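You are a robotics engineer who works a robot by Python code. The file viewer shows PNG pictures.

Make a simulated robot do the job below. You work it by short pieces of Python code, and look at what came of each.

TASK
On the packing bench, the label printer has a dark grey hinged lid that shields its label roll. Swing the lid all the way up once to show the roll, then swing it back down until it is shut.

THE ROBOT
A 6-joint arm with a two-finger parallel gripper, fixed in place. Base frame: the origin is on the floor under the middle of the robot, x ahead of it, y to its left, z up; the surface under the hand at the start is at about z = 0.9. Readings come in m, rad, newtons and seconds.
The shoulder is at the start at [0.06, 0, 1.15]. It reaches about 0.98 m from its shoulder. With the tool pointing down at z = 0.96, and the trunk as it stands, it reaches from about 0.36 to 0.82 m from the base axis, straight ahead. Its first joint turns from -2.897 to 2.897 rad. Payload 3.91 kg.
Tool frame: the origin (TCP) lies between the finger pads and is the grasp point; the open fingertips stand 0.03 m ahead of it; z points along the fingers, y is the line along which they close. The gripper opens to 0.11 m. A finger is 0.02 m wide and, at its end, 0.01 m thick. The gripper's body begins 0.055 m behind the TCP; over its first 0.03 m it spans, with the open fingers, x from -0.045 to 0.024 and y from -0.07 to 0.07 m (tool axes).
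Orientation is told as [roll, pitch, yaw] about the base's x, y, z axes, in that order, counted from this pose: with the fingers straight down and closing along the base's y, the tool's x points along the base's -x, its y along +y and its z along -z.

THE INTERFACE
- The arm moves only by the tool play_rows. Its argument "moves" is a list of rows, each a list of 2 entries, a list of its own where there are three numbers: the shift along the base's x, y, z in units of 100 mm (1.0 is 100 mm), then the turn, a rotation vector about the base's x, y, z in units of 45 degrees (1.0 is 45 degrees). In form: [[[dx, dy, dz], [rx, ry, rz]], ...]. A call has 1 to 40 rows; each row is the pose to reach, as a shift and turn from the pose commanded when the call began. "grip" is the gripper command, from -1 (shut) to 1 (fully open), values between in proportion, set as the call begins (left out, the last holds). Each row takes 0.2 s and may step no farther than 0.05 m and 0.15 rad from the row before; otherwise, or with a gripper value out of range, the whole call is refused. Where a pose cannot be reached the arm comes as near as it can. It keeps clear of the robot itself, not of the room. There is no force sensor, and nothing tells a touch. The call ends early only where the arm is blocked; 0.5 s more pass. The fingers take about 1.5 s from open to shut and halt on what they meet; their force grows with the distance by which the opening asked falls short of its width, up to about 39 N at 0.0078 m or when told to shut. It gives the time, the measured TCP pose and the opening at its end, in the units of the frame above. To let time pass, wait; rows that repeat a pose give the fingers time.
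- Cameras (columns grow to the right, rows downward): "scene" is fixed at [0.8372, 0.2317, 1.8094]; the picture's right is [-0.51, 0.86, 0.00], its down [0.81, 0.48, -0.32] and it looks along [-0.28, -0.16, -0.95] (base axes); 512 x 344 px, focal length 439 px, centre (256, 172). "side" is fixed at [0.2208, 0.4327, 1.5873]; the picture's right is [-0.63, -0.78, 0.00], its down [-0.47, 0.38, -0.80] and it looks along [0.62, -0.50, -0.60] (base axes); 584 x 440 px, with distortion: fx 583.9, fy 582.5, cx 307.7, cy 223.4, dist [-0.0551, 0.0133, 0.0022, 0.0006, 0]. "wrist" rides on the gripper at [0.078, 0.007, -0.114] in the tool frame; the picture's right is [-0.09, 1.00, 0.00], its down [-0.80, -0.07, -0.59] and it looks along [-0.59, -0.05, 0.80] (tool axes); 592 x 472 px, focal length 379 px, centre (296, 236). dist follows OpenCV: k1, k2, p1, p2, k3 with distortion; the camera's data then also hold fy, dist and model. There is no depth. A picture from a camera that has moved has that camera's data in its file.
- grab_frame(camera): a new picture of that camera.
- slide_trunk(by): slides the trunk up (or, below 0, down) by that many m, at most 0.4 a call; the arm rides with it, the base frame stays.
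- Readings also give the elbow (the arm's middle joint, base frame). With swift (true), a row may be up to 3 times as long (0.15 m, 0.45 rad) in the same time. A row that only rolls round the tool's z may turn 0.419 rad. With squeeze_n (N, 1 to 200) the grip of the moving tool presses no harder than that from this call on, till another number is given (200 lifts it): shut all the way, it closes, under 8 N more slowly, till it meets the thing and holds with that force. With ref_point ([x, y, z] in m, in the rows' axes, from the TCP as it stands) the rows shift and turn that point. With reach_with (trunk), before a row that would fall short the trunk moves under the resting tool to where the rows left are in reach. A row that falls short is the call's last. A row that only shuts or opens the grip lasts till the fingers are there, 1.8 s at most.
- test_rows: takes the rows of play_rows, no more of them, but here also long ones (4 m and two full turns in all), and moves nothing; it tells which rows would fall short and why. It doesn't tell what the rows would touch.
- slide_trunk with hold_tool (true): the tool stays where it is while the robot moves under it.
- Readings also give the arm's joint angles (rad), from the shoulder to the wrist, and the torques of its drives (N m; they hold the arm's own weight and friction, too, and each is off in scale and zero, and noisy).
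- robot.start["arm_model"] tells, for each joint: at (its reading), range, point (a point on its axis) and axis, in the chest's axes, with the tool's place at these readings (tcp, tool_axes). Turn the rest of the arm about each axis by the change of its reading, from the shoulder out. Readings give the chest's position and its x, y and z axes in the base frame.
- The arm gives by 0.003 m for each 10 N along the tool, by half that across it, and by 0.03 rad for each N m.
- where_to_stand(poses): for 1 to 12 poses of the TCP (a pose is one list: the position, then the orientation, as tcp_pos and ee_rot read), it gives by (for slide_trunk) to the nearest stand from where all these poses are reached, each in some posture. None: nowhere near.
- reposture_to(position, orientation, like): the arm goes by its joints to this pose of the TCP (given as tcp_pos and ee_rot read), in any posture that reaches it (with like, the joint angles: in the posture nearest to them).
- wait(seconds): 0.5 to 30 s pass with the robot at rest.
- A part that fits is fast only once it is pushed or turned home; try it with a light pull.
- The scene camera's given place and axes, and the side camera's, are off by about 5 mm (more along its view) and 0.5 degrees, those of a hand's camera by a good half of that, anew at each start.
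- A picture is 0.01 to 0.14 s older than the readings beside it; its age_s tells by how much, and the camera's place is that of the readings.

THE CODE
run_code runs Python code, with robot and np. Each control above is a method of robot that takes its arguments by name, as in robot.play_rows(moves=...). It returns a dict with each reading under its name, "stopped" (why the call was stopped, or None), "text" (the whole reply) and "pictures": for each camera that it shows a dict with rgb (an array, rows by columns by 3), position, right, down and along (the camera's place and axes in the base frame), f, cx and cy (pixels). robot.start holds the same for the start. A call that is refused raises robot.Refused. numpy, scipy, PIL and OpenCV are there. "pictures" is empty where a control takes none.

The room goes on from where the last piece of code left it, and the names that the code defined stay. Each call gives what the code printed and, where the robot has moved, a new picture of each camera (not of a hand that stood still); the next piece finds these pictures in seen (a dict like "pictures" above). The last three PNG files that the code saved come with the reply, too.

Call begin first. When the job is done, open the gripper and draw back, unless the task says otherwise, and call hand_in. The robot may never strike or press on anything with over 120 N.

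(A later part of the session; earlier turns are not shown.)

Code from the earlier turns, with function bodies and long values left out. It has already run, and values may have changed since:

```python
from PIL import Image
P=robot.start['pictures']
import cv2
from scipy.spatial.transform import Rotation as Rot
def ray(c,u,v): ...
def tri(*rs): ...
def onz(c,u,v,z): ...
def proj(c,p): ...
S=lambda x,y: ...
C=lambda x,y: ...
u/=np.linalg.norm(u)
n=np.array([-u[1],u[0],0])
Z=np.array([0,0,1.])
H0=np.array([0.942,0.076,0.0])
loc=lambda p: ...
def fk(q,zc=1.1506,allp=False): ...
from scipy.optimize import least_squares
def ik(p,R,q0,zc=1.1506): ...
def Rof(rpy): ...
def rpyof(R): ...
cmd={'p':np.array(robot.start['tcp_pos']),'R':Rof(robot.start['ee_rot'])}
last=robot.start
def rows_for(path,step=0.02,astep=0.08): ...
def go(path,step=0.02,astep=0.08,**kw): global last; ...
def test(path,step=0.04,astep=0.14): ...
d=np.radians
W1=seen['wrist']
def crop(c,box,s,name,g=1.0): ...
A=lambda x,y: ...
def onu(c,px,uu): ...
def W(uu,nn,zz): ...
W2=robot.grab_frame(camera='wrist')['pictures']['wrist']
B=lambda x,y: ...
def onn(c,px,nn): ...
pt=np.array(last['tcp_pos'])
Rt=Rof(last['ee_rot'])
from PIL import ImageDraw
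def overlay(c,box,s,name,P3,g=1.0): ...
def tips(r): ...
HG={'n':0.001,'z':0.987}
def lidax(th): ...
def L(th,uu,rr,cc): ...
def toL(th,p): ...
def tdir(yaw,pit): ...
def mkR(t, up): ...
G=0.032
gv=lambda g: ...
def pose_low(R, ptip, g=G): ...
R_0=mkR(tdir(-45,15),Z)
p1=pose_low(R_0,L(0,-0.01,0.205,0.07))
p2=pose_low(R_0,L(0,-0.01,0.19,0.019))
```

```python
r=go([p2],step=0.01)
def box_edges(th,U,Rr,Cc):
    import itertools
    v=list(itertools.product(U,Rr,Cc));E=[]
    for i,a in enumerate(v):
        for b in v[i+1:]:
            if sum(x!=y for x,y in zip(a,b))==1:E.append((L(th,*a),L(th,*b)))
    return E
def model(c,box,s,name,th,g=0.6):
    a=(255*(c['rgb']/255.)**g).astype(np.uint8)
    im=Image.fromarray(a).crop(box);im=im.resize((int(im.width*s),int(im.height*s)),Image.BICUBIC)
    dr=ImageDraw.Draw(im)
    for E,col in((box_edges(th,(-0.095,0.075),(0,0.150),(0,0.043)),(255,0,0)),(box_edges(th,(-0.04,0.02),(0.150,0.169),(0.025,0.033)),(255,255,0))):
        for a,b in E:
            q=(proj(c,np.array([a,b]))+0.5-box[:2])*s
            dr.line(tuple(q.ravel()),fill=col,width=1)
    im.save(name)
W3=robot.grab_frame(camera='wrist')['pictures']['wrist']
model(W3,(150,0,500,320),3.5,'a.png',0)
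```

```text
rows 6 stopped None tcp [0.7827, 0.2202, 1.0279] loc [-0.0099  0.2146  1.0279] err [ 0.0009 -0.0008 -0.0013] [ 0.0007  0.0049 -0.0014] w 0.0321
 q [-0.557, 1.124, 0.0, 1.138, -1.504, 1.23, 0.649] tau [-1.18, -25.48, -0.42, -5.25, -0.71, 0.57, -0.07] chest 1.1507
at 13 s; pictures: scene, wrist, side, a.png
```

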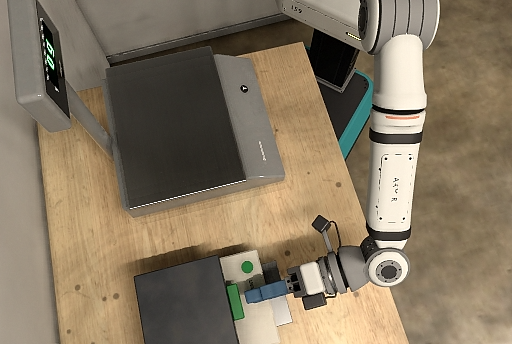

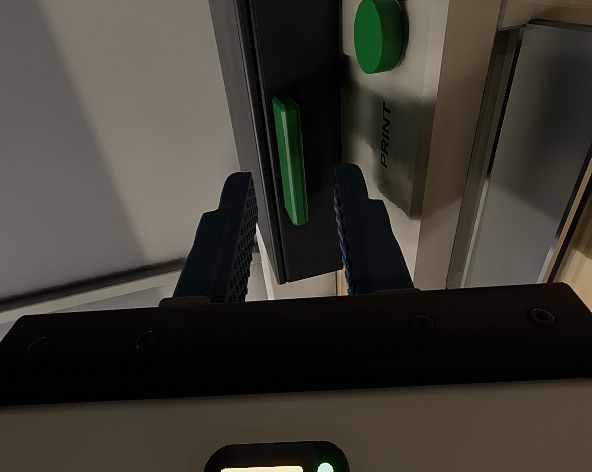

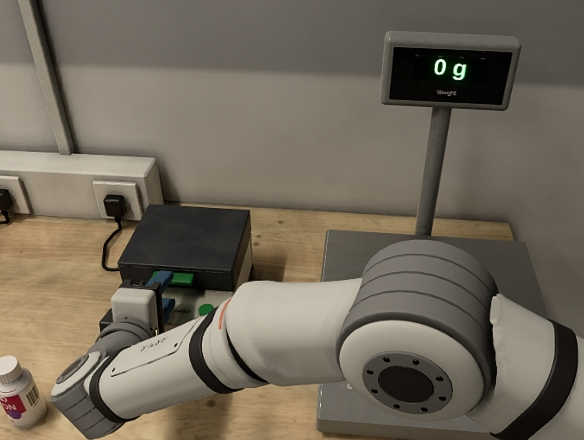

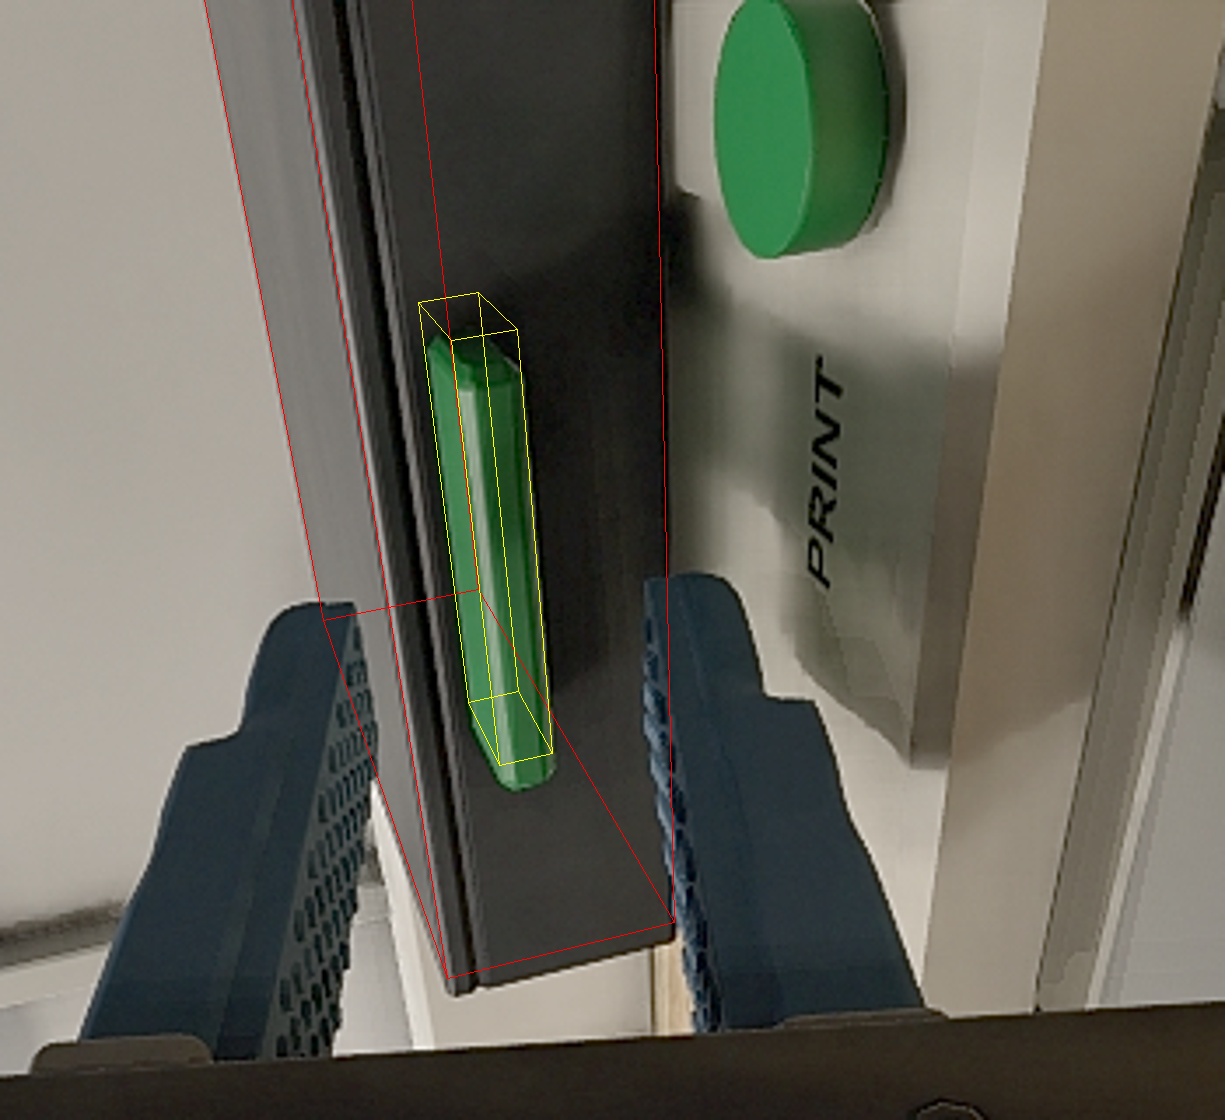

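```python
D=lambda x,y:(150+x/3.5-0.5,y/3.5-0.5)
S2=lambda x,y:(80+x/5-0.5,170+y/5-0.5);C2=lambda x,y:(110+x/6-0.5,220+y/6-0.5)
def adj(c,x):
    Rc=np.stack([c['right'],c['down'],c['along']],1);Rn=Rc@Rot.from_rotvec(x[:3]).as_matrix()
    o=dict(c);o['position']=c['position']+Rc@x[3:6];o['right'],o['down'],o['along']=Rn.T;return o
obs=[('side',P['side'],'tBR',S2(849,201)),('side',P['side'],'tFR',S2(758,503)),('side',P['side'],'tFL',S2(190,465)),('side',P['side'],'tBL',S2(345,174)),('side',P['side'],'btn',S2(632,697)),('side',P['side'],'sFR',S2(770,610)),('side',P['side'],'sFL',S2(217,571)),('side',P['side'],'trR',S2(609,947)),('side',P['side'],'trL',S2(198,911)),
('scene',P['scene'],'tBR',C2(143,340)),('scene',P['scene'],'tFR',C2(649,208)),('scene',P['scene'],'btn',C2(823,282)),('scene',P['scene'],'trR',C2(997,243)),('scene',P['scene'],'trL',C2(1096,610)),
('wrist',W1,'tBR',A(64,908)),('wrist',W1,'tFR',A(678,612)),('wrist',W1,'tFL',A(955,1009)),('wrist',W1,'tBL',A(457,1166)),('wrist',W1,'btn',A(937,467)),('wrist',W1,'sFR',A(648,463)),('wrist',W1,'trR',A(1188,177)),('wrist',W1,'trL',A(1278,560)),
('wrist',W2,'tFR',(96,122)),('wrist',W2,'tFL',B(938,335)),('wrist',W2,'tBR',B(143,470)),('wrist',W2,'tBL',B(697,443)),('wrist',W2,'sFR',(85,31)),('wrist',W2,'sFL',B(929,107)),
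('wrist',W3,'tFL',D(452,997)),('wrist',W3,'sFL',D(675,939)),('wrist',W3,'btn',D(764,122))]
def geo(g):
    u0,n0,zt,zs,yaw,hw,dp,bu,bn,bz,tw,tn,tz=g
    uu=np.cos(yaw)*u+np.sin(yaw)*n;nn=np.cross(Z,uu);O=W(u0,n0,0)
    f=lambda a,b,c:O+a*uu+b*nn+c*Z
    return dict(tBR=f(-hw,-dp,zt),tBL=f(hw,-dp,zt),tFR=f(-hw,0,zt),tFL=f(hw,0,zt),sFR=f(-hw,0,zs),sFL=f(hw,0,zs),btn=f(bu,bn,bz),trR=f(-tw,tn,tz),trL=f(tw,tn,tz))
pt2=np.array([0.7708,0.222,1.0842]);
pS=dict(zip(['tcp_pos','ee_rot'],[robot.start['tcp_pos'],robot.start['ee_rot']]))
def res(x):
    cx={'side':x[0:6],'scene':x[6:12],'wrist':x[12:18]};Gm=geo(x[18:31]);r=[]
    for k,c,nm,px in obs: r+=list((proj(adj(c,cx[k]),Gm[nm])[0]-px)/(1.5 if k=='wrist' else 0.6))
    c=adj(P['wrist'],cx['wrist']);p0=np.array(pS['tcp_pos']);Rs=Rof(pS['ee_rot'])
    for (sx,sy),px in zip([(1,-1),(-1,-1),(1,1),(-1,1)],[(157.3,179.7),(169.7,218.7),(433.7,157.7),(427.3,198.0)]):
        r+=list((proj(c,p0+Rs@np.array([sx*x[31],sy*0.0561,x[32]]))[0]-px)/1.5)
    r+=[(x[31]-0.009)/0.001,(x[32]-0.029)/0.002]
    for k,s in(('side',1),('scene',1),('wrist',.6)): r+=list(cx[k][:3]/(0.006*s))+list(cx[k][3:]/(0.004*s))
    return np.array(r)
x0=np.r_[np.zeros(18),-0.008,0.151,1.03,0.987,0,0.085,0.15,-0.057,0.043,0.993,0.058,0.1,0.955,0.009,0.029]
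sol=least_squares(res,x0,x_scale=0.01);x=sol.x
print(x[:18].reshape(3,6));print(x[18:]);print(np.round(sol.fun,1))
CAL={'side':x[0:6],'scene':x[6:12],'wrist':x[12:18]}
W3c=adj(W3,CAL['wrist']);W2c=adj(W2,CAL['wrist']);W1c=adj(W1,CAL['wrist'])
for k,rs in {'tab bot front R':[ray(W1c,*A(876,678)),ray(W2c,*B(324,211)),ray(W3c,*D(523,365))],'tab bot front L':[ray(W2c,*B(696,210)),ray(W3c,*D(555,778))],'tab top back R':[ray(W1c,*A(788,741)),ray(W2c,*B(334,296)),ray(W3c,*D(427,340))]}.items():
    p,e=tri(*rs);print(k,loc(p),e)
```

```text
[[-0.0017  0.0076  0.0003  0.0028  0.0027  0.0027]
 [ 0.0046  0.005   0.0025  0.0019 -0.0023  0.0025]
 [ 0.0031  0.0033  0.0014 -0.0002 -0.0022  0.0026]]
[-0.0106  0.1531  1.0291  0.9873 -0.0037  0.0841  0.1484 -0.0541  0.0454
  0.9939  0.0578  0.1025  0.9563  0.0095  0.0305]
[ 0.   0.2  0.   0.5 -0.5  0.1  0.7 -0.6 -0.6  0.3 -0.4  0.3 -0.5 -0.1
  0.2 -0.5  1.2  0.   0.7 -0.6 -0.6  0.   0.2  0.5 -0.3 -0.4  0.1  0.3
 -0.7 -0.1 -0.   0.   0.2 -0.3 -0.2  0.2 -0.   0.4 -0.6 -0.8  0.4 -0.8
  0.5  0.1  1.2 -0.1  0.3  0.  -0.2  0.1  0.2 -0.4  0.5  0.2  0.2  0.1
 -0.3 -0.1 -0.   0.2 -0.1 -0.6 -0.2  0.4  0.1 -0.3 -0.9  0.4 -0.3  0.7
  0.5  0.7 -0.3  1.3  0.1  0.7  0.7  0.7  0.8  0.8  0.4  0.5 -0.6  0.6
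  0.9  0.9  0.4 -0.1 -0.9  1.1]
tab bot front R [-0.0394  0.174   1.0125] [0.0013, 0.0014, 0.0007]
tab bot front L [0.0187 0.1738 1.0122] [0.0, 0.0]
tab top back R [-0.0388  0.1541  1.0195] [0.0004, 0.0012, 0.0011]
at 13 s; pictures: none, as the robot has not moved
```

```python
HG['n']=0.003
def wr():
    return adj(robot.grab_frame(camera='wrist')['pictures']['wrist'],CAL['wrist'])
r=go([pose_low(R_0,L(0,-0.01,0.157,0.0195))],step=0.006)
W4=wr();model(W4,(150,0,500,320),3.5,'a.png',0)
crop(r['pictures']['scene'] if r['pictures'] else robot.grab_frame(camera='scene')['pictures']['scene'],(190,240,320,344),8,'b.png')
```

```text
rows 6 stopped None tcp [0.8049, 0.1993, 1.0287] loc [-0.0091  0.1842  1.0287] err [ 0.0011  0.0001 -0.001 ] [ 0.0007  0.0049 -0.0014] w 0.0321
 q [-0.513, 1.141, 0.0, 1.094, -1.52, 1.197, 0.62] tau [-1.13, -25.8, -0.3, -5.45, -0.94, 0.59, 0.0] chest 1.1506
at 14 s; pictures: scene, wrist, side, a.png, b.png
```

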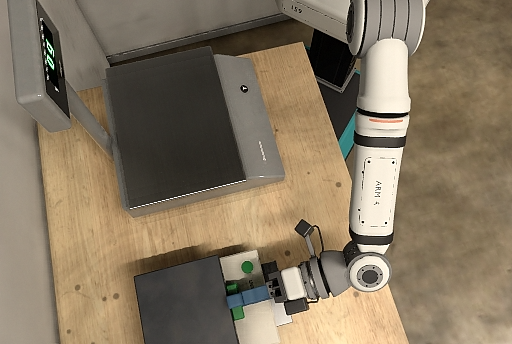

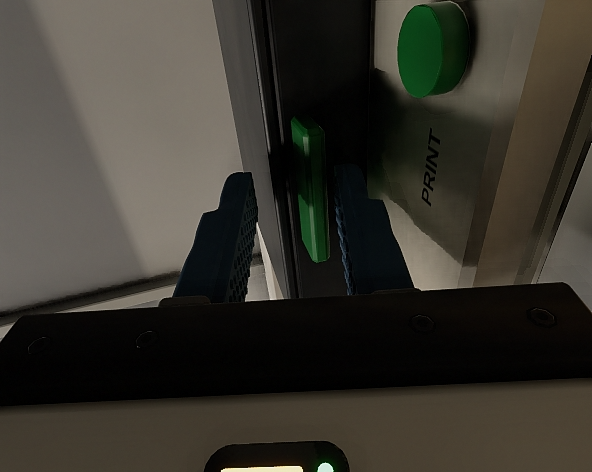

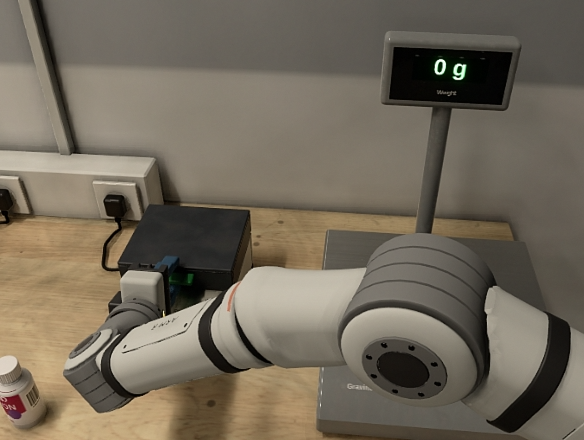

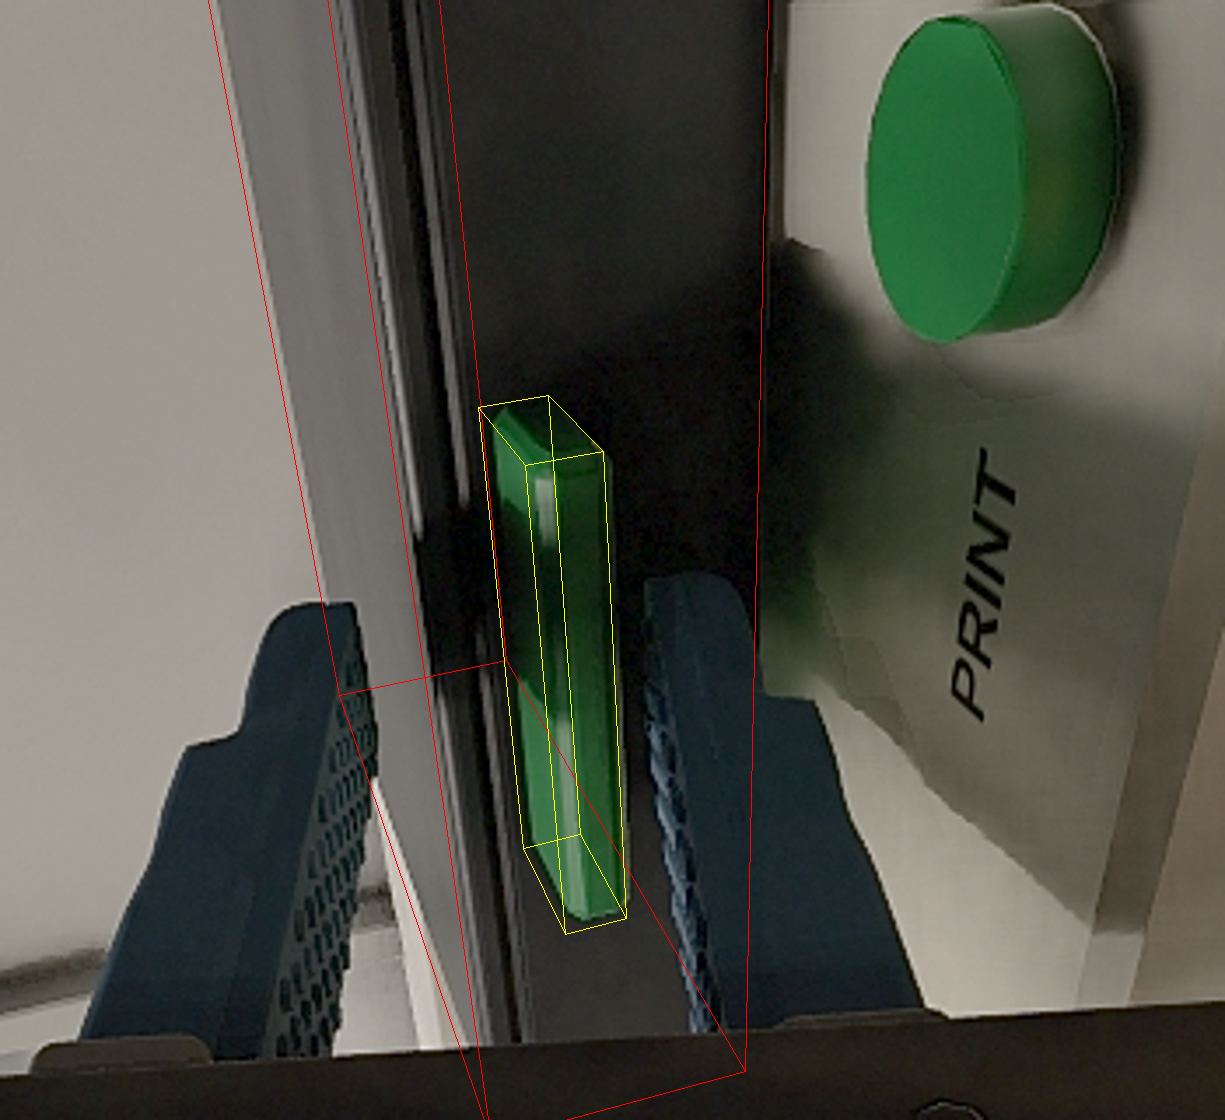

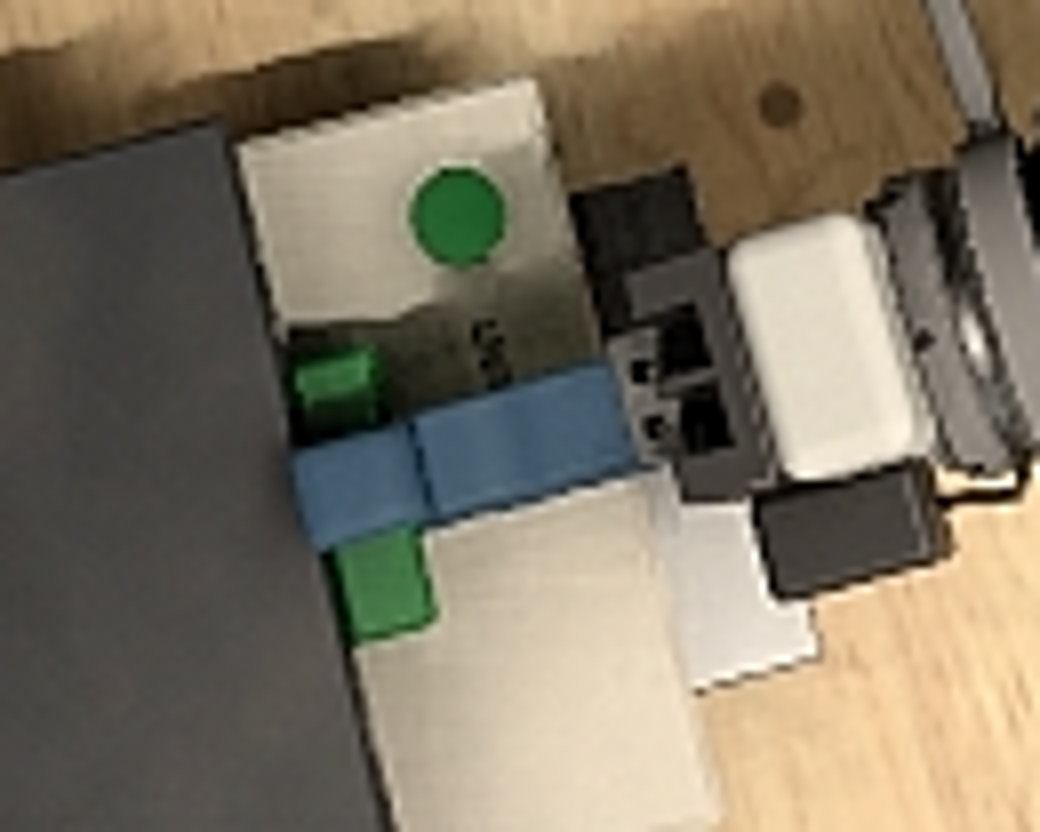

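```python
def fpts(side,g):  # side +1 lower/left finger, -1 upper/right
    Pq=[]
    for zz in np.r_[np.arange(0.03,-0.02,-0.002),np.arange(-0.02,-0.055,-0.005)]:
        tk=0.01 if zz>0.008 else 0.016
        for xx in np.linspace(-0.01,0.01,11):
            for yy in (0,tk/2,tk): Pq.append([xx,side*(g/2+yy),zz])
    return np.array(Pq)
def sdbox(q,lo,hi):
    lo=np.array(lo);hi=np.array(hi);e=np.abs(q-(lo+hi)/2)-(hi-lo)/2
    return (np.linalg.norm(np.maximum(e,0),axis=1)+np.minimum(e.max(1),0)).min()
LID=((-0.095,0,0),(0.074,0.150,0.043));TAB=((-0.0395,0.150,0.025),(0.019,0.170,0.033))
def clear(th,p,R,g=G):
    o=[]
    for s in(1,-1):
        q=toL(th,p+fpts(s,g)@R.T);o+=[sdbox(q,*TAB),sdbox(q,*LID)]
    return np.round(np.array(o)*1000,1)  # low-tab, low-lid, up-tab, up-lid
print(clear(0,cmd['p'],cmd['R']))
path=[]
for th in np.arange(0,12.1,2):
    R_=mkR(tdir(-45,15+th*0.8),lidax(th)[1]);path.append(pose_low(R_,L(th,-0.01,0.157,0.0215)))
    print(th,clear(th,*path[-1]))
r=go(path,step=0.01)
W5=wr();model(W5,(150,0,500,320),3.5,'a.png',12)
```

```text
[ 1.9  7.  17.5  7.4]
0.0 [ 0.4  7.  19.4  9.4]
2.0 [ 0.5  7.  19.5  9.5]
4.0 [ 0.5  7.  19.5  9.5]
6.0 [ 0.6  7.  19.6  9.6]
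8.0 [ 0.6  7.  19.6  9.6]
10.0 [ 0.7  7.  19.7  9.7]
12.0 [ 0.8  7.  19.7  9.7]
rows 7 stopped None tcp [0.8135, 0.1911, 1.0674] loc [-0.0088  0.1723  1.0674] err [ 0.0011  0.0005 -0.0003] [-0.0013  0.0005  0.0033] w 0.0321
 q [-0.48, 1.049, 0.0, 1.079, -1.337, 1.098, 0.431] tau [-1.21, -25.14, -0.26, -5.71, -0.91, 0.34, -0.04] chest 1.1507
at 16 s; pictures: scene, wrist, side, a.png
```

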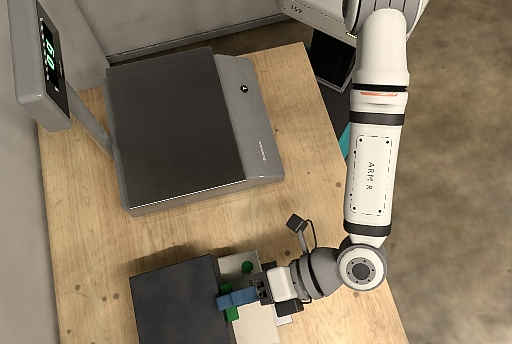

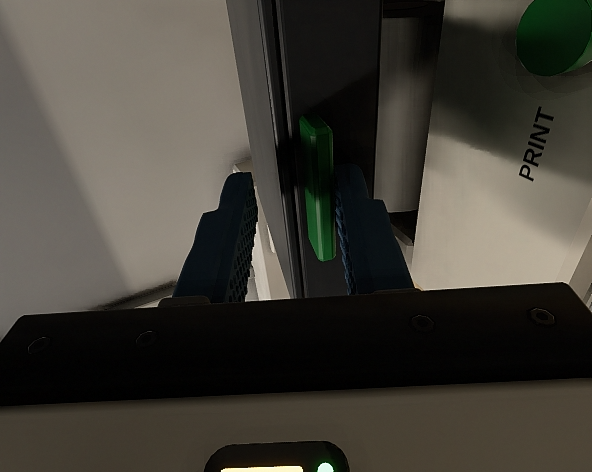

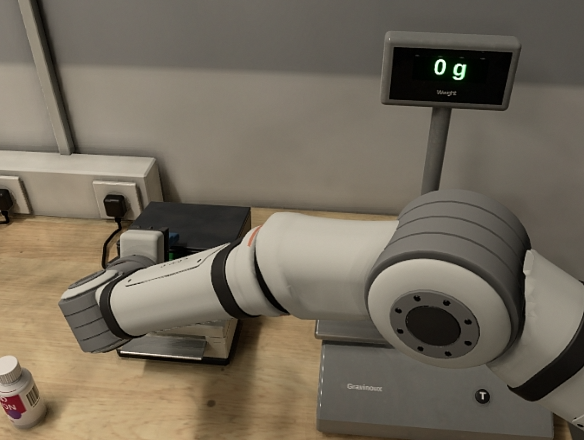

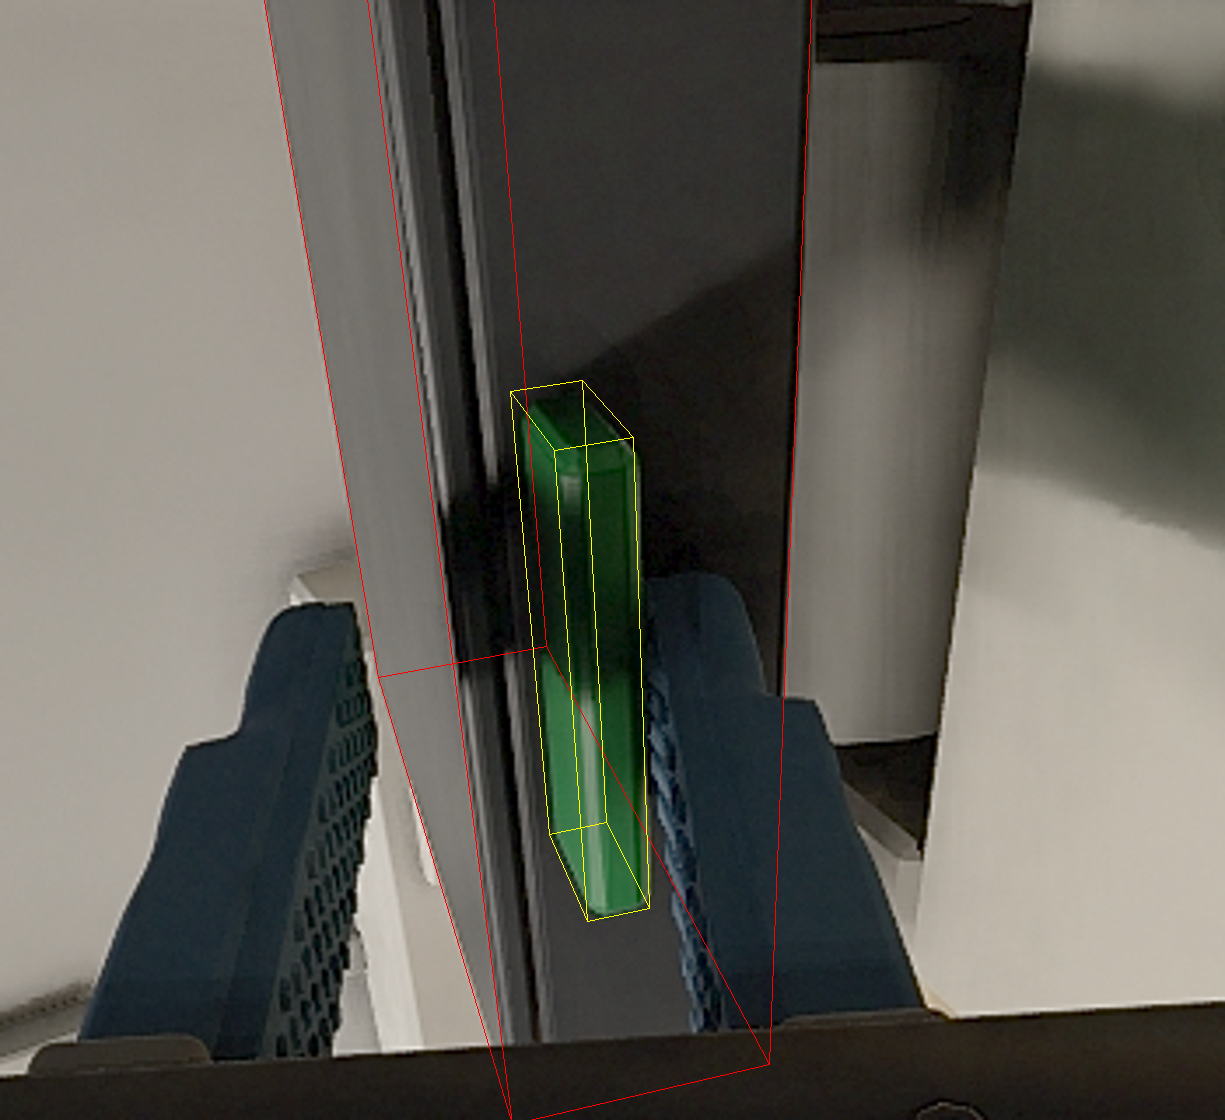

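```python
KT=[0,12,30,50,70,90,105,120]
KY=[-45,-45,-37,-22,-7,5,11,14]
KP=[15,24.6,36,42,43,41,38,33]
KB=[0,0,0.0,0.3,0.8,1,1,1]
KU=[-0.01,-0.01,-0.012,-0.016,-0.016,-0.012,-0.010,-0.008]
def ori(th):
    t=tdir(np.interp(th,KT,KY),np.interp(th,KT,KP));r_,c_=lidax(th)
    up1=c_-(c_@t)*t;up1/=np.linalg.norm(up1)
    up2=np.cross(t,r_);up2/=np.linalg.norm(up2);up2*=np.sign(up2@c_)
    b=np.interp(th,KT,KB);return mkR(t,(1-b)*up1+b*up2)
def plan(th,g=G,gap=0.0,rmin=0.1555):
    R_=ori(th);r_,c_=lidax(th)
    p,_=pose_low(R_,L(th,np.interp(th,KT,KU),0.16,0.02),g)
    F=fpts(1,g)@R_.T
    q=toL(th,p+F);p=p+(rmin-q[:,1].min())*r_
    q=toL(th,p+F);m=(q[:,1]<=0.170)&(q[:,0]>-0.0395)
    p=p+(0.025-gap-q[m,2].max())*c_
    return p,R_
def ovl(th,p,R,side,g=G):
    q=toL(th,p+fpts(side,g)@R.T);return round(1000*np.minimum(q[:,0]+0.0395,0.170-q[:,1]).max(),1)
q=np.array(last['joint angles'])
for th in range(12,121,6):
    p,R_=plan(th);q,e=ik(p,R_,q)
    dl=next((x for x in np.arange(0,15,0.5) if min(clear(th+x,p,R_)[2:])<=0),None)
    cam=p+R_@np.array([0.078,0.007,-0.114])
    print(th,loc(p),clear(th,p,R_),ovl(th,p,R_,1),ovl(th,p,R_,-1),dl,np.round(q,2),round(e,4),'cam',loc(cam))
```

```text
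12 [-0.0099  0.1712  1.0678] [ 0.   5.5 20.2 10.2] 14.5 23.7 8.0 [-0.48  1.05  0.    1.08 -1.34  1.1   0.43] 0.0 cam [-0.0875  0.278   1.109 ]
18 [-0.0117  0.1631  1.0849] [-0.   5.5 20.9 10.9] 14.5 21.9 8.0 [-0.45  1.    0.    1.1  -1.28  1.02  0.36] 0.0 cam [-0.094   0.2637  1.132 ]
24 [-0.0134  0.1532  1.1011] [ 0.   5.5 21.7 11.7] 14.5 20.4 8.0 [-0.42  0.95  0.    1.11 -1.2   0.95  0.28] 0.0 cam [-0.0999  0.2475  1.1535]
30 [-0.0151  0.1415  1.1162] [-0.   5.5 22.3 12.5] 14.5 18.8 8.0 [-0.39  0.92  0.    1.1  -1.1   0.9   0.17] 0.0 cam [-0.1052  0.2295  1.1732]
36 [-0.0178  0.1292  1.1299] [ 0.   5.5 22.9 14. ] 14.5 16.1 8.0 [-0.36  0.88  0.    1.12 -1.05  0.81  0.1 ] 0.0 cam [-0.114   0.2099  1.1879]
42 [-0.0214  0.1153  1.1423] [ 0.   5.5 23.4 15. ] 14.5 13.8 8.5 [-0.32  0.85  0.    1.13 -0.98  0.74  0.07] 0.0 cam [-0.1226  0.1919  1.1971]
48 [-0.0252  0.1009  1.1524] [ 0.   5.5 21.4 14.6] 14.5 11.7 8.0 [-0.28  0.83  0.    1.12 -0.88  0.67  0.03] 0.0 cam [-0.1303  0.1752  1.2031]
54 [-0.0288  0.0861  1.1605] [-0.   5.5 18.2 13.6] 14.5 9.8 7.0 [-0.25  0.82  0.    1.12 -0.79  0.61  0.05] 0.0 cam [-0.1364  0.1615  1.2037]
60 [-0.0323  0.0706  1.1664] [-0.   5.5 14.3 11.7] 14.5 8.1 5.5 [-0.21  0.82  0.    1.11 -0.68  0.55  0.08] 0.0 cam [-0.1404  0.1495  1.2013]
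66 [-0.0355  0.0543  1.1704] [-0.   5.5 11.   9.5] 14.5 7.3 4.5 [-0.17  0.82  0.    1.09 -0.54  0.5   0.09] 0.0 cam [-0.1425  0.1372  1.1987]
72 [-0.0378  0.0374  1.1727] [0.  5.5 8.9 7.8] 14.5 6.6 4.0 [-0.13  0.84  0.    1.05 -0.38  0.47  0.06] 0.0 cam [-0.1428  0.1242  1.1962]
78 [-0.0387  0.0202  1.1735] [0.  5.5 7.2 7.2] 14.5 6.4 3.5 [-0.1   0.86  0.    1.01 -0.23  0.45  0.02] 0.0 cam [-0.142   0.11    1.1932]
84 [-0.0393  0.0025  1.1726] [-0.   5.5  5.9  6.4] 14.5 6.5 3.0 [-0.07  0.89  0.    0.96 -0.07  0.45 -0.05] 0.0 cam [-0.141   0.0947  1.1897]
90 [-0.0396 -0.0162  1.1697] [0.  5.5 5.6 5.5] 14.5 6.8 2.5 [-0.03  0.93  0.    0.89  0.09  0.47 -0.12] 0.0 cam [-0.1399  0.0777  1.1857]
96 [-0.04   -0.0344  1.1653] [0.  5.5 5.5 5.5] 14.5 6.4 3.0 [-0.    0.98  0.    0.82  0.21  0.48 -0.16] 0.0 cam [-0.1389  0.0612  1.1792]
102 [-0.0402 -0.0516  1.159 ] [0.  5.5 5.1 5.5] 14.5 6.9 2.5 [ 0.02  1.03  0.    0.74  0.32  0.5  -0.2 ] 0.0 cam [-0.1381  0.0454  1.1714]
108 [-0.0403 -0.0679  1.1507] [-0.   5.5  4.6  5.6] 14.5 7.3 2.5 [ 0.04  1.09  0.    0.67  0.41  0.52 -0.22] 0.0 cam [-0.1365  0.0309  1.1612]
114 [-0.0404 -0.0836  1.1403] [0.  5.5 4.7 6. ] 14.5 8.0 2.5 [ 0.06  1.14  0.    0.59  0.49  0.52 -0.23] 0.0 cam [-0.1343  0.0175  1.1483]
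120 [-0.0403 -0.0979  1.1283] [0.  5.5 4.4 6.3] 14.5 8.9 2.5 [ 0.08  1.21  0.    0.51  0.57  0.52 -0.23] 0.0 cam [-0.132   0.0054  1.1343]
at 16 s; pictures: none, as the robot has not moved
```

```python
KU=[-0.01,-0.01,-0.010,-0.010,-0.008,-0.006,-0.005,-0.004]
KB=[0,0,0.1,0.5,0.95,1.1,1.1,1.1]
for th in range(12,121,12):
    p,R_=plan(th)
    dl=next((x for x in np.arange(0,15,0.5) if min(clear(th+x,p,R_)[2:])<=0),None)
    print(th,clear(th,p,R_),ovl(th,p,R_,1),ovl(th,p,R_,-1),dl)
r=go([plan(th,rmin=0.1565) for th in np.arange(14,36.1,2)],step=0.01)
W6=wr();model(W6,(150,0,500,320),3,'a.png',36)
r=go([plan(34.5,rmin=0.1565)],step=0.002)
robot.wait(seconds=1.0)
W7=wr();model(W7,(150,0,500,320),3,'b.png',36)
```

```text
12 [ 0.   5.5 20.2 10.2] 14.5 23.7 8.0
24 [ 0.   5.5 20.4 10.7] 14.5 20.3 7.5
36 [-0.   5.5 22.3 14.1] 14.5 15.9 8.0
48 [-0.   5.5 20.2 13.4] 14.5 12.8 7.5
60 [-0.   5.5 11.5  9.1] 14.5 11.2 4.5
72 [0.  5.5 3.5 5.9] 14.5 10.7 1.5
84 [-0.   5.5  1.   4.8] 14.5 9.9 0.5
96 [-0.   5.5  1.3  4.3] 14.5 10.5 1.0
108 [0.  5.5 1.  4.4] 14.5 11.0 1.0
120 [0.  5.5 1.5 5.6] 14.5 12.5 1.0
rows 12 stopped None tcp [0.8396, 0.1581, 1.1304] loc [-0.0139  0.1305  1.1304] err [-0.      0.0003  0.    ] [ 0.0026 -0.0009  0.001 ] w 0.0321
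 q [-0.365, 0.89, 0.0, 1.101, -1.047, 0.82, 0.058] tau [-1.03, -24.39, -0.41, -6.6, -0.68, 0.06, -0.08] chest 1.1506
rows 3 stopped None tcp [0.8383, 0.1621, 1.1258] loc [-0.0119  0.1343  1.1258] err [ 0.0006  0.0015 -0.0011] [-0.0028  0.0013  0.0001] w 0.0321
 q [-0.374, 0.901, 0.0, 1.094, -1.059, 0.843, 0.052] tau [-1.0, -24.75, -0.32, -6.62, -0.73, 0.05, -0.02] chest 1.1506
at 21 s; pictures: scene, wrist, side, a.png, b.png
```

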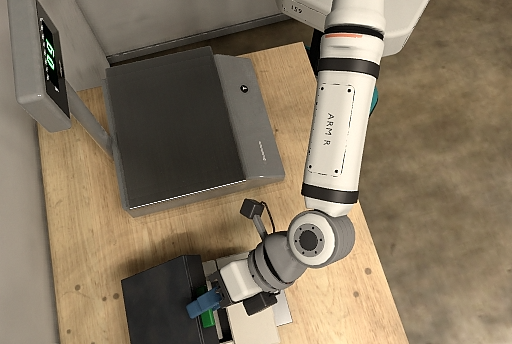

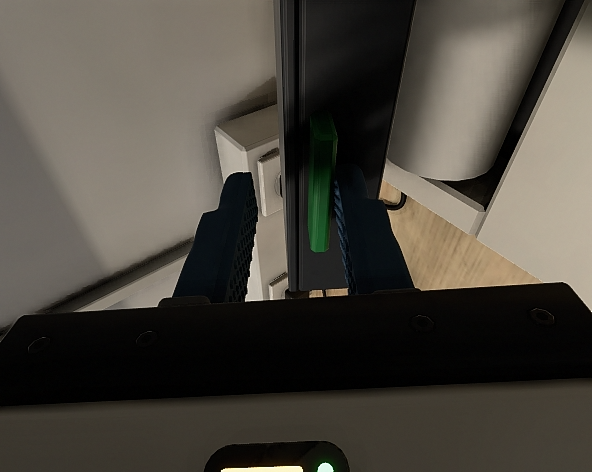

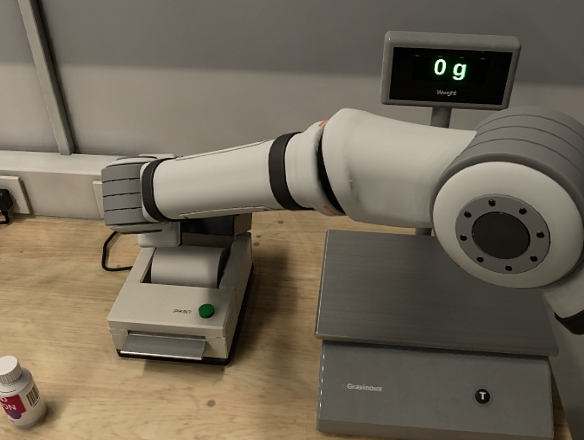

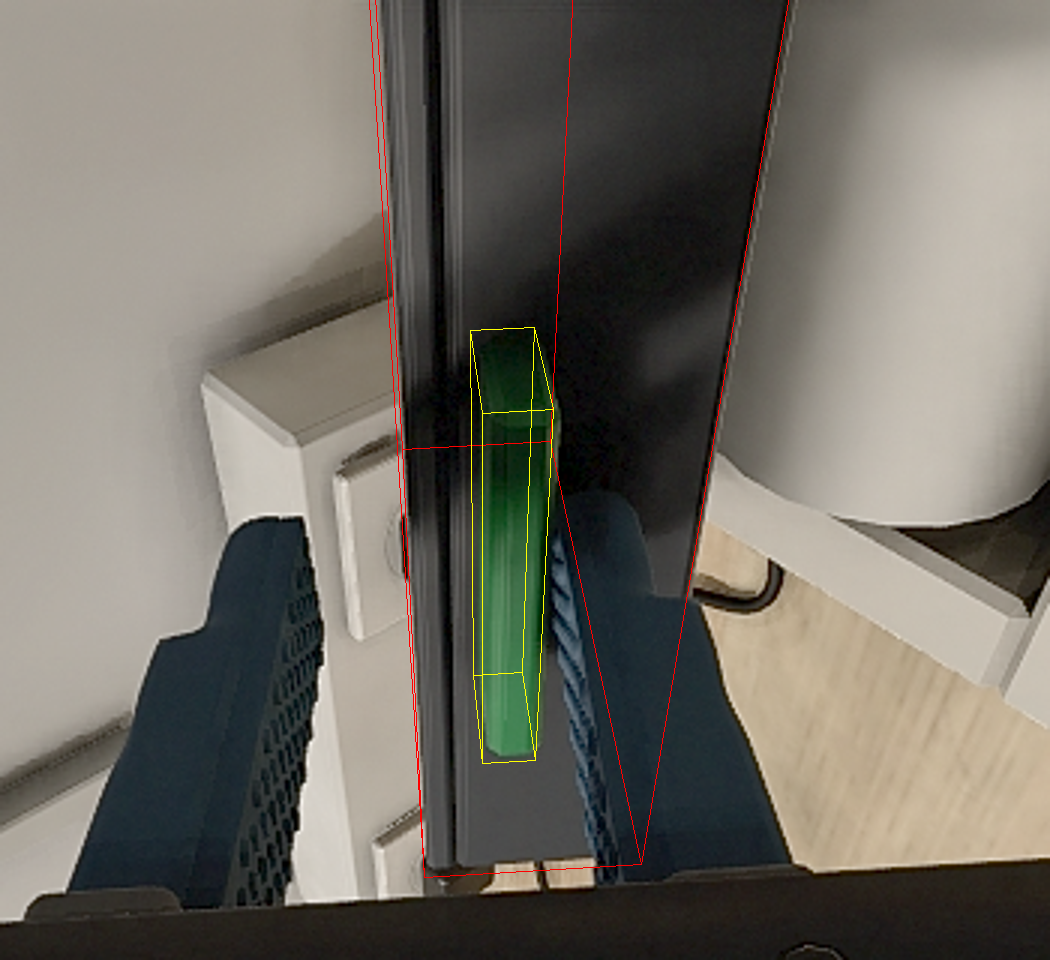

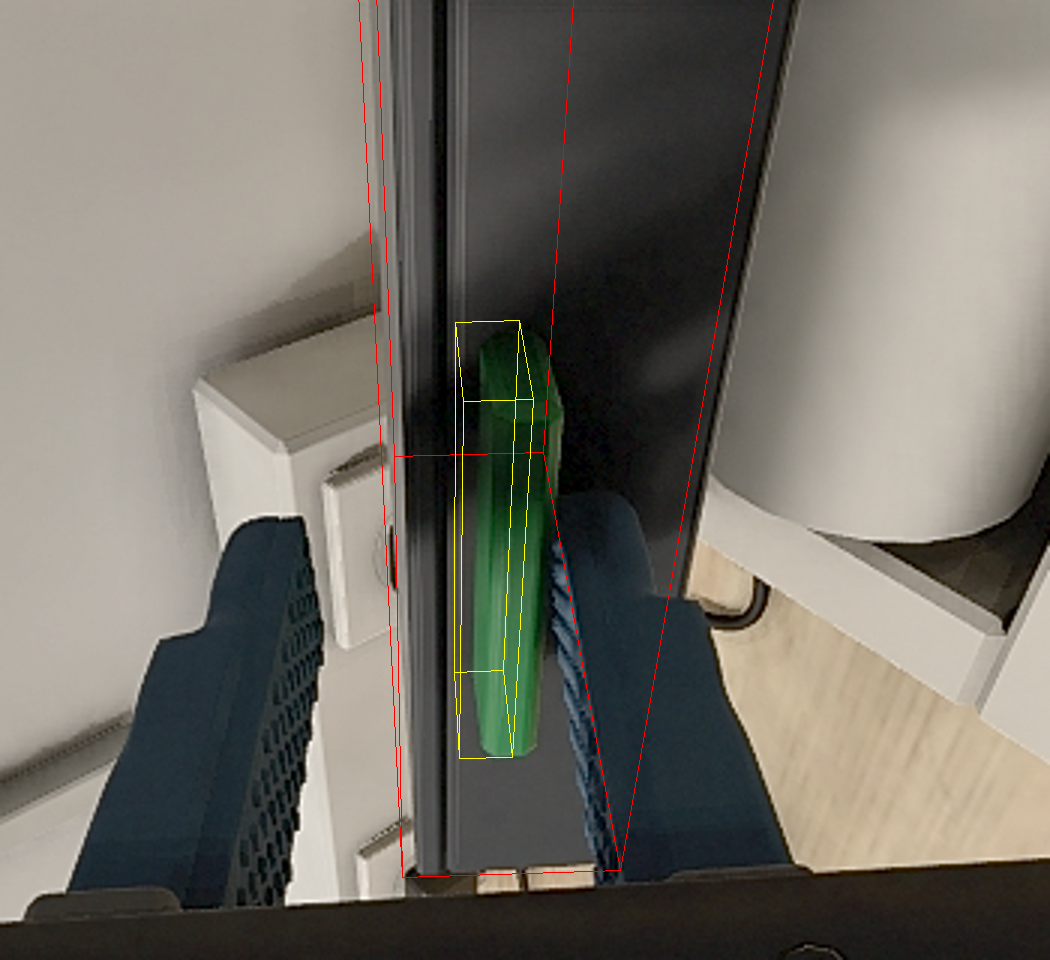

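```python
G2=0.038
for th in range(36,121,12):
    p,R_=plan(th,G2,rmin=0.1555)
    dl=next((x for x in np.arange(0,15,0.5) if min(clear(th+x,p,R_,G2)[2:])<=0),None)
    print(th,clear(th,p,R_,G2),ovl(th,p,R_,1,G2),ovl(th,p,R_,-1,G2),dl)
r=go([plan(th,G2,rmin=0.1565) for th in np.arange(36,66.1,1.5)],step=0.01,grip=gv(G2))
W8=wr();model(W8,(150,0,500,320),3,'a.png',66)
Sc=adj(robot.grab_frame(camera='scene')['pictures']['scene'],CAL['scene']);model(Sc,(80,200,300,344),5,'b.png',66,0.8)
```

```text
36 [-0.   5.5 28.3 19.7] 14.5 16.1 10.0
48 [-0.   5.5 26.1 18.7] 14.5 12.6 9.5
60 [-0.   5.5 17.  13.1] 14.5 10.1 7.0
72 [-0.   5.5  9.4  7.1] 14.5 8.6 4.5
84 [-0.   5.5  6.9  4.9] 14.5 8.1 3.5
96 [-0.   5.5  7.2  5.1] 14.5 7.8 4.0
108 [0.  5.5 6.9 6.1] 14.5 8.1 3.5
120 [-0.   5.5  7.5  7.1] 14.5 9.2 4.0
rows 21 stopped None tcp [0.8843, 0.0919, 1.1699] loc [-0.0294  0.0522  1.1699] err [ 0.0014  0.0001 -0.0011] [0.0012 0.0003 0.0037] w 0.0383
 q [-0.173, 0.836, 0.0, 1.054, -0.524, 0.518, 0.15] tau [-1.18, -24.65, -0.32, -6.18, -0.24, -0.58, -0.01] chest 1.1507
at 25 s; pictures: scene, wrist, side, a.png, b.png
```

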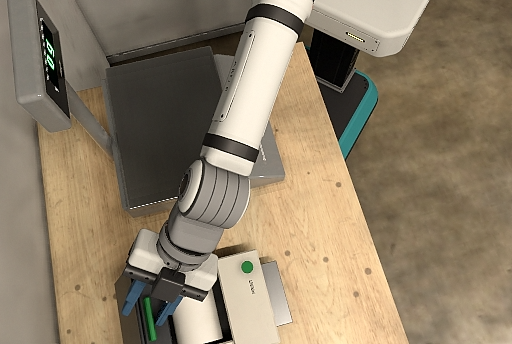

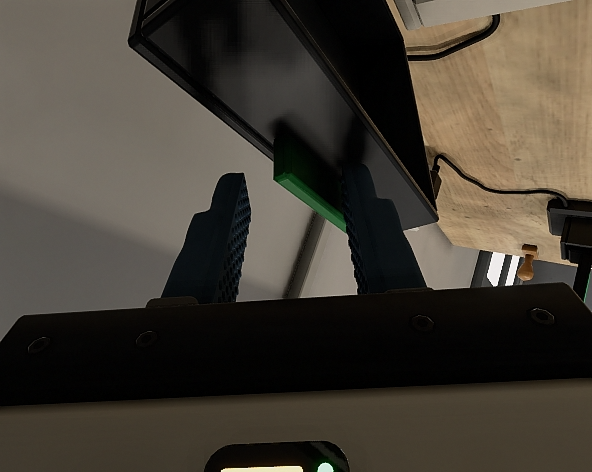

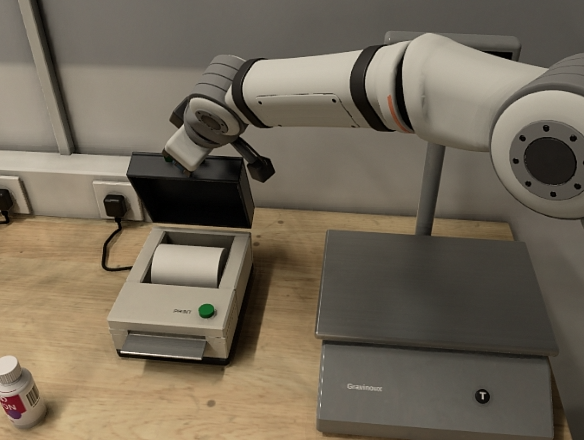

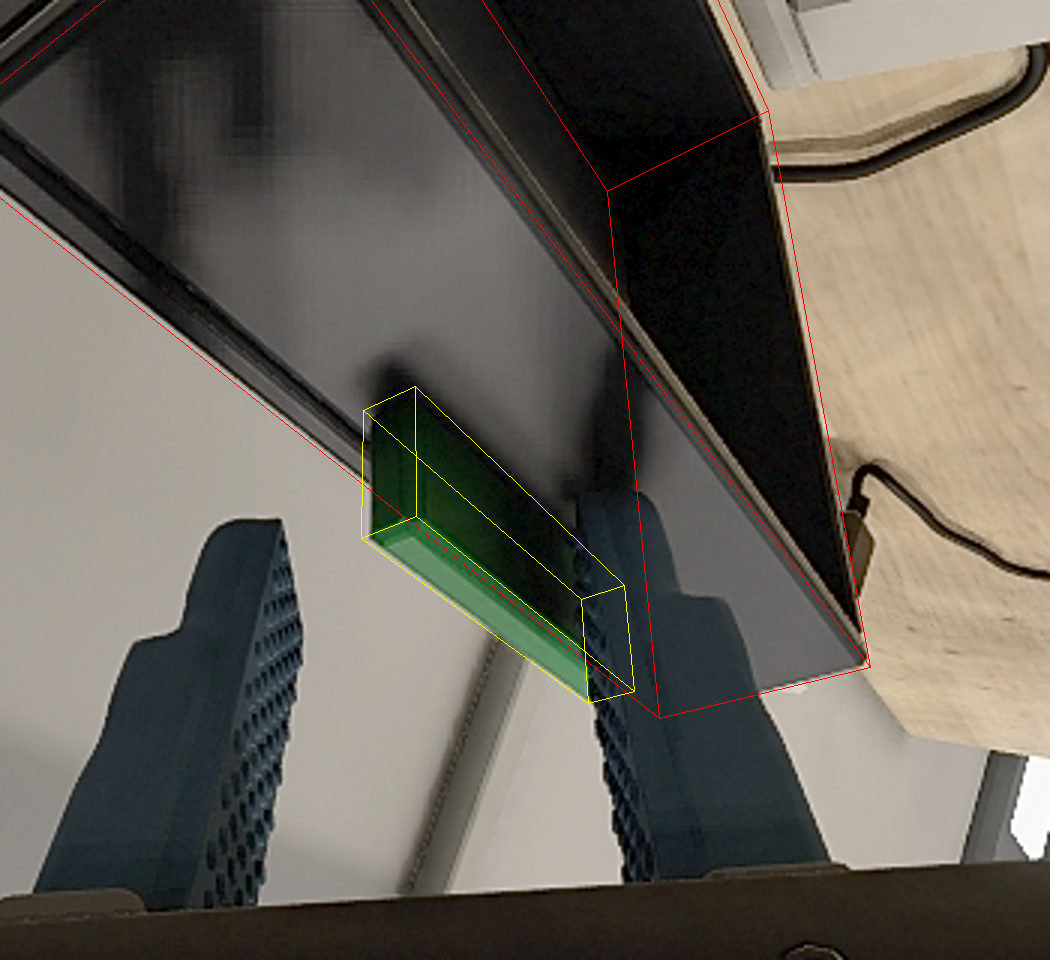

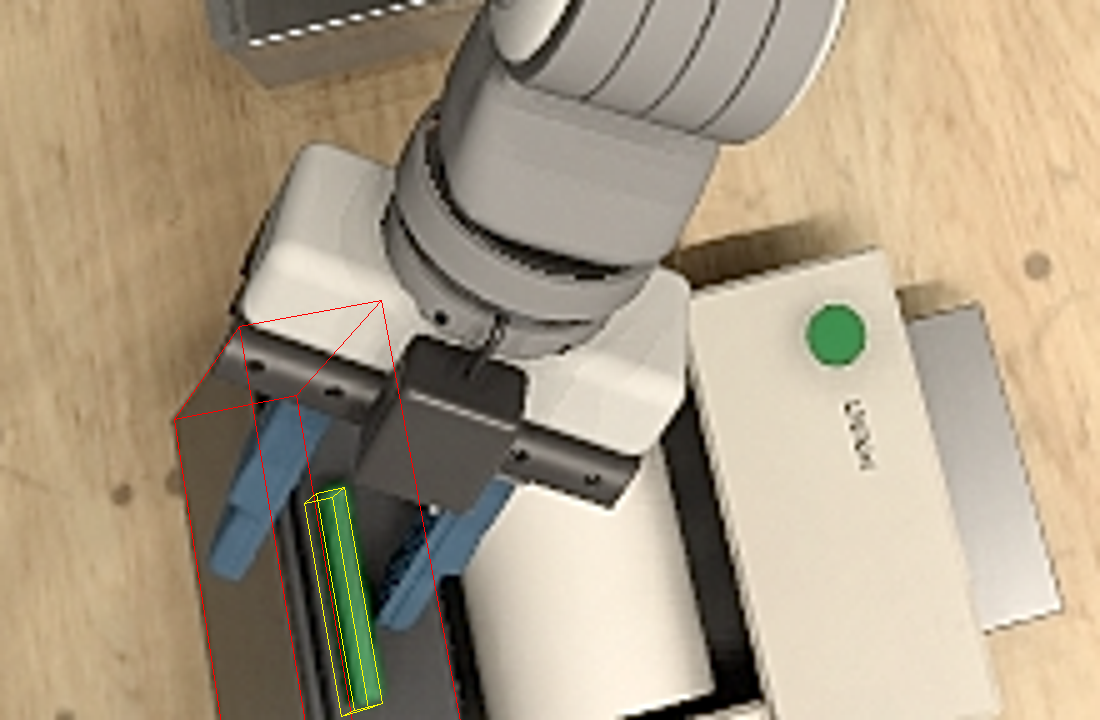

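```python
import itertools
def green(c):
    a=c['rgb'].astype(float);return (a[...,1]>1.35*a[...,0]+3)&(a[...,1]>1.2*a[...,2]+3)
def est(c,th0,rng=14):
    m=green(c);best=[]
    for th in np.arange(th0-rng,th0+rng,0.25):
        V=np.array([L(th,*v) for v in itertools.product((-0.039,0.0185),(0.150,0.1695),(0.0252,0.0328))])
        h=cv2.convexHull((proj(c,V)*16).astype(np.int32));im=np.zeros(m.shape,np.uint8);cv2.fillConvexPoly(im,h,1,shift=4)
        best.append(((m&(im>0)).sum()-0.3*(~m&(im>0)).sum(),th))
    return max(best)[1]
def look(th0,save=True):
    w=wr();s=adj(robot.grab_frame(camera='scene')['pictures']['scene'],CAL['scene'])
    a,b=est(w,th0),est(s,th0);print('lid angle wrist',a,'scene',b,'clear',clear(a,np.array(last['tcp_pos']),Rof(last['ee_rot']),last['grip_width']))
    if save: model(w,(100,0,500,320),2.5,'a.png',a);model(s,(60,200,300,344),4.5,'b.png',a,0.8)
    return a
print(est(W8,66),est(Sc,66),est(W6,36),est(W4,0))
r=go([plan(th,G2,rmin=0.155) for th in np.arange(67,84.1,1.0)],step=0.01)
robot.wait(seconds=0.5)
look(84)
```

```text
66.0 65.25 35.75 -0.25
rows 18 stopped None tcp [0.9163, 0.053, 1.172] loc [-0.0344  0.002   1.172 ] err [-0.0002  0.0013  0.0007] [-0.0029  0.0017 -0.0019] w 0.0383
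 q [-0.07, 0.906, 0.0, 0.929, -0.084, 0.468, 0.024] tau [-1.07, -24.9, -0.36, -6.65, 0.26, -0.63, -0.05] chest 1.1506
lid angle wrist 88.5 scene 87.0 clear [14.5  6.4 -2.4  8. ]
at 30 s; pictures: scene, wrist, side, a.png, b.png
```

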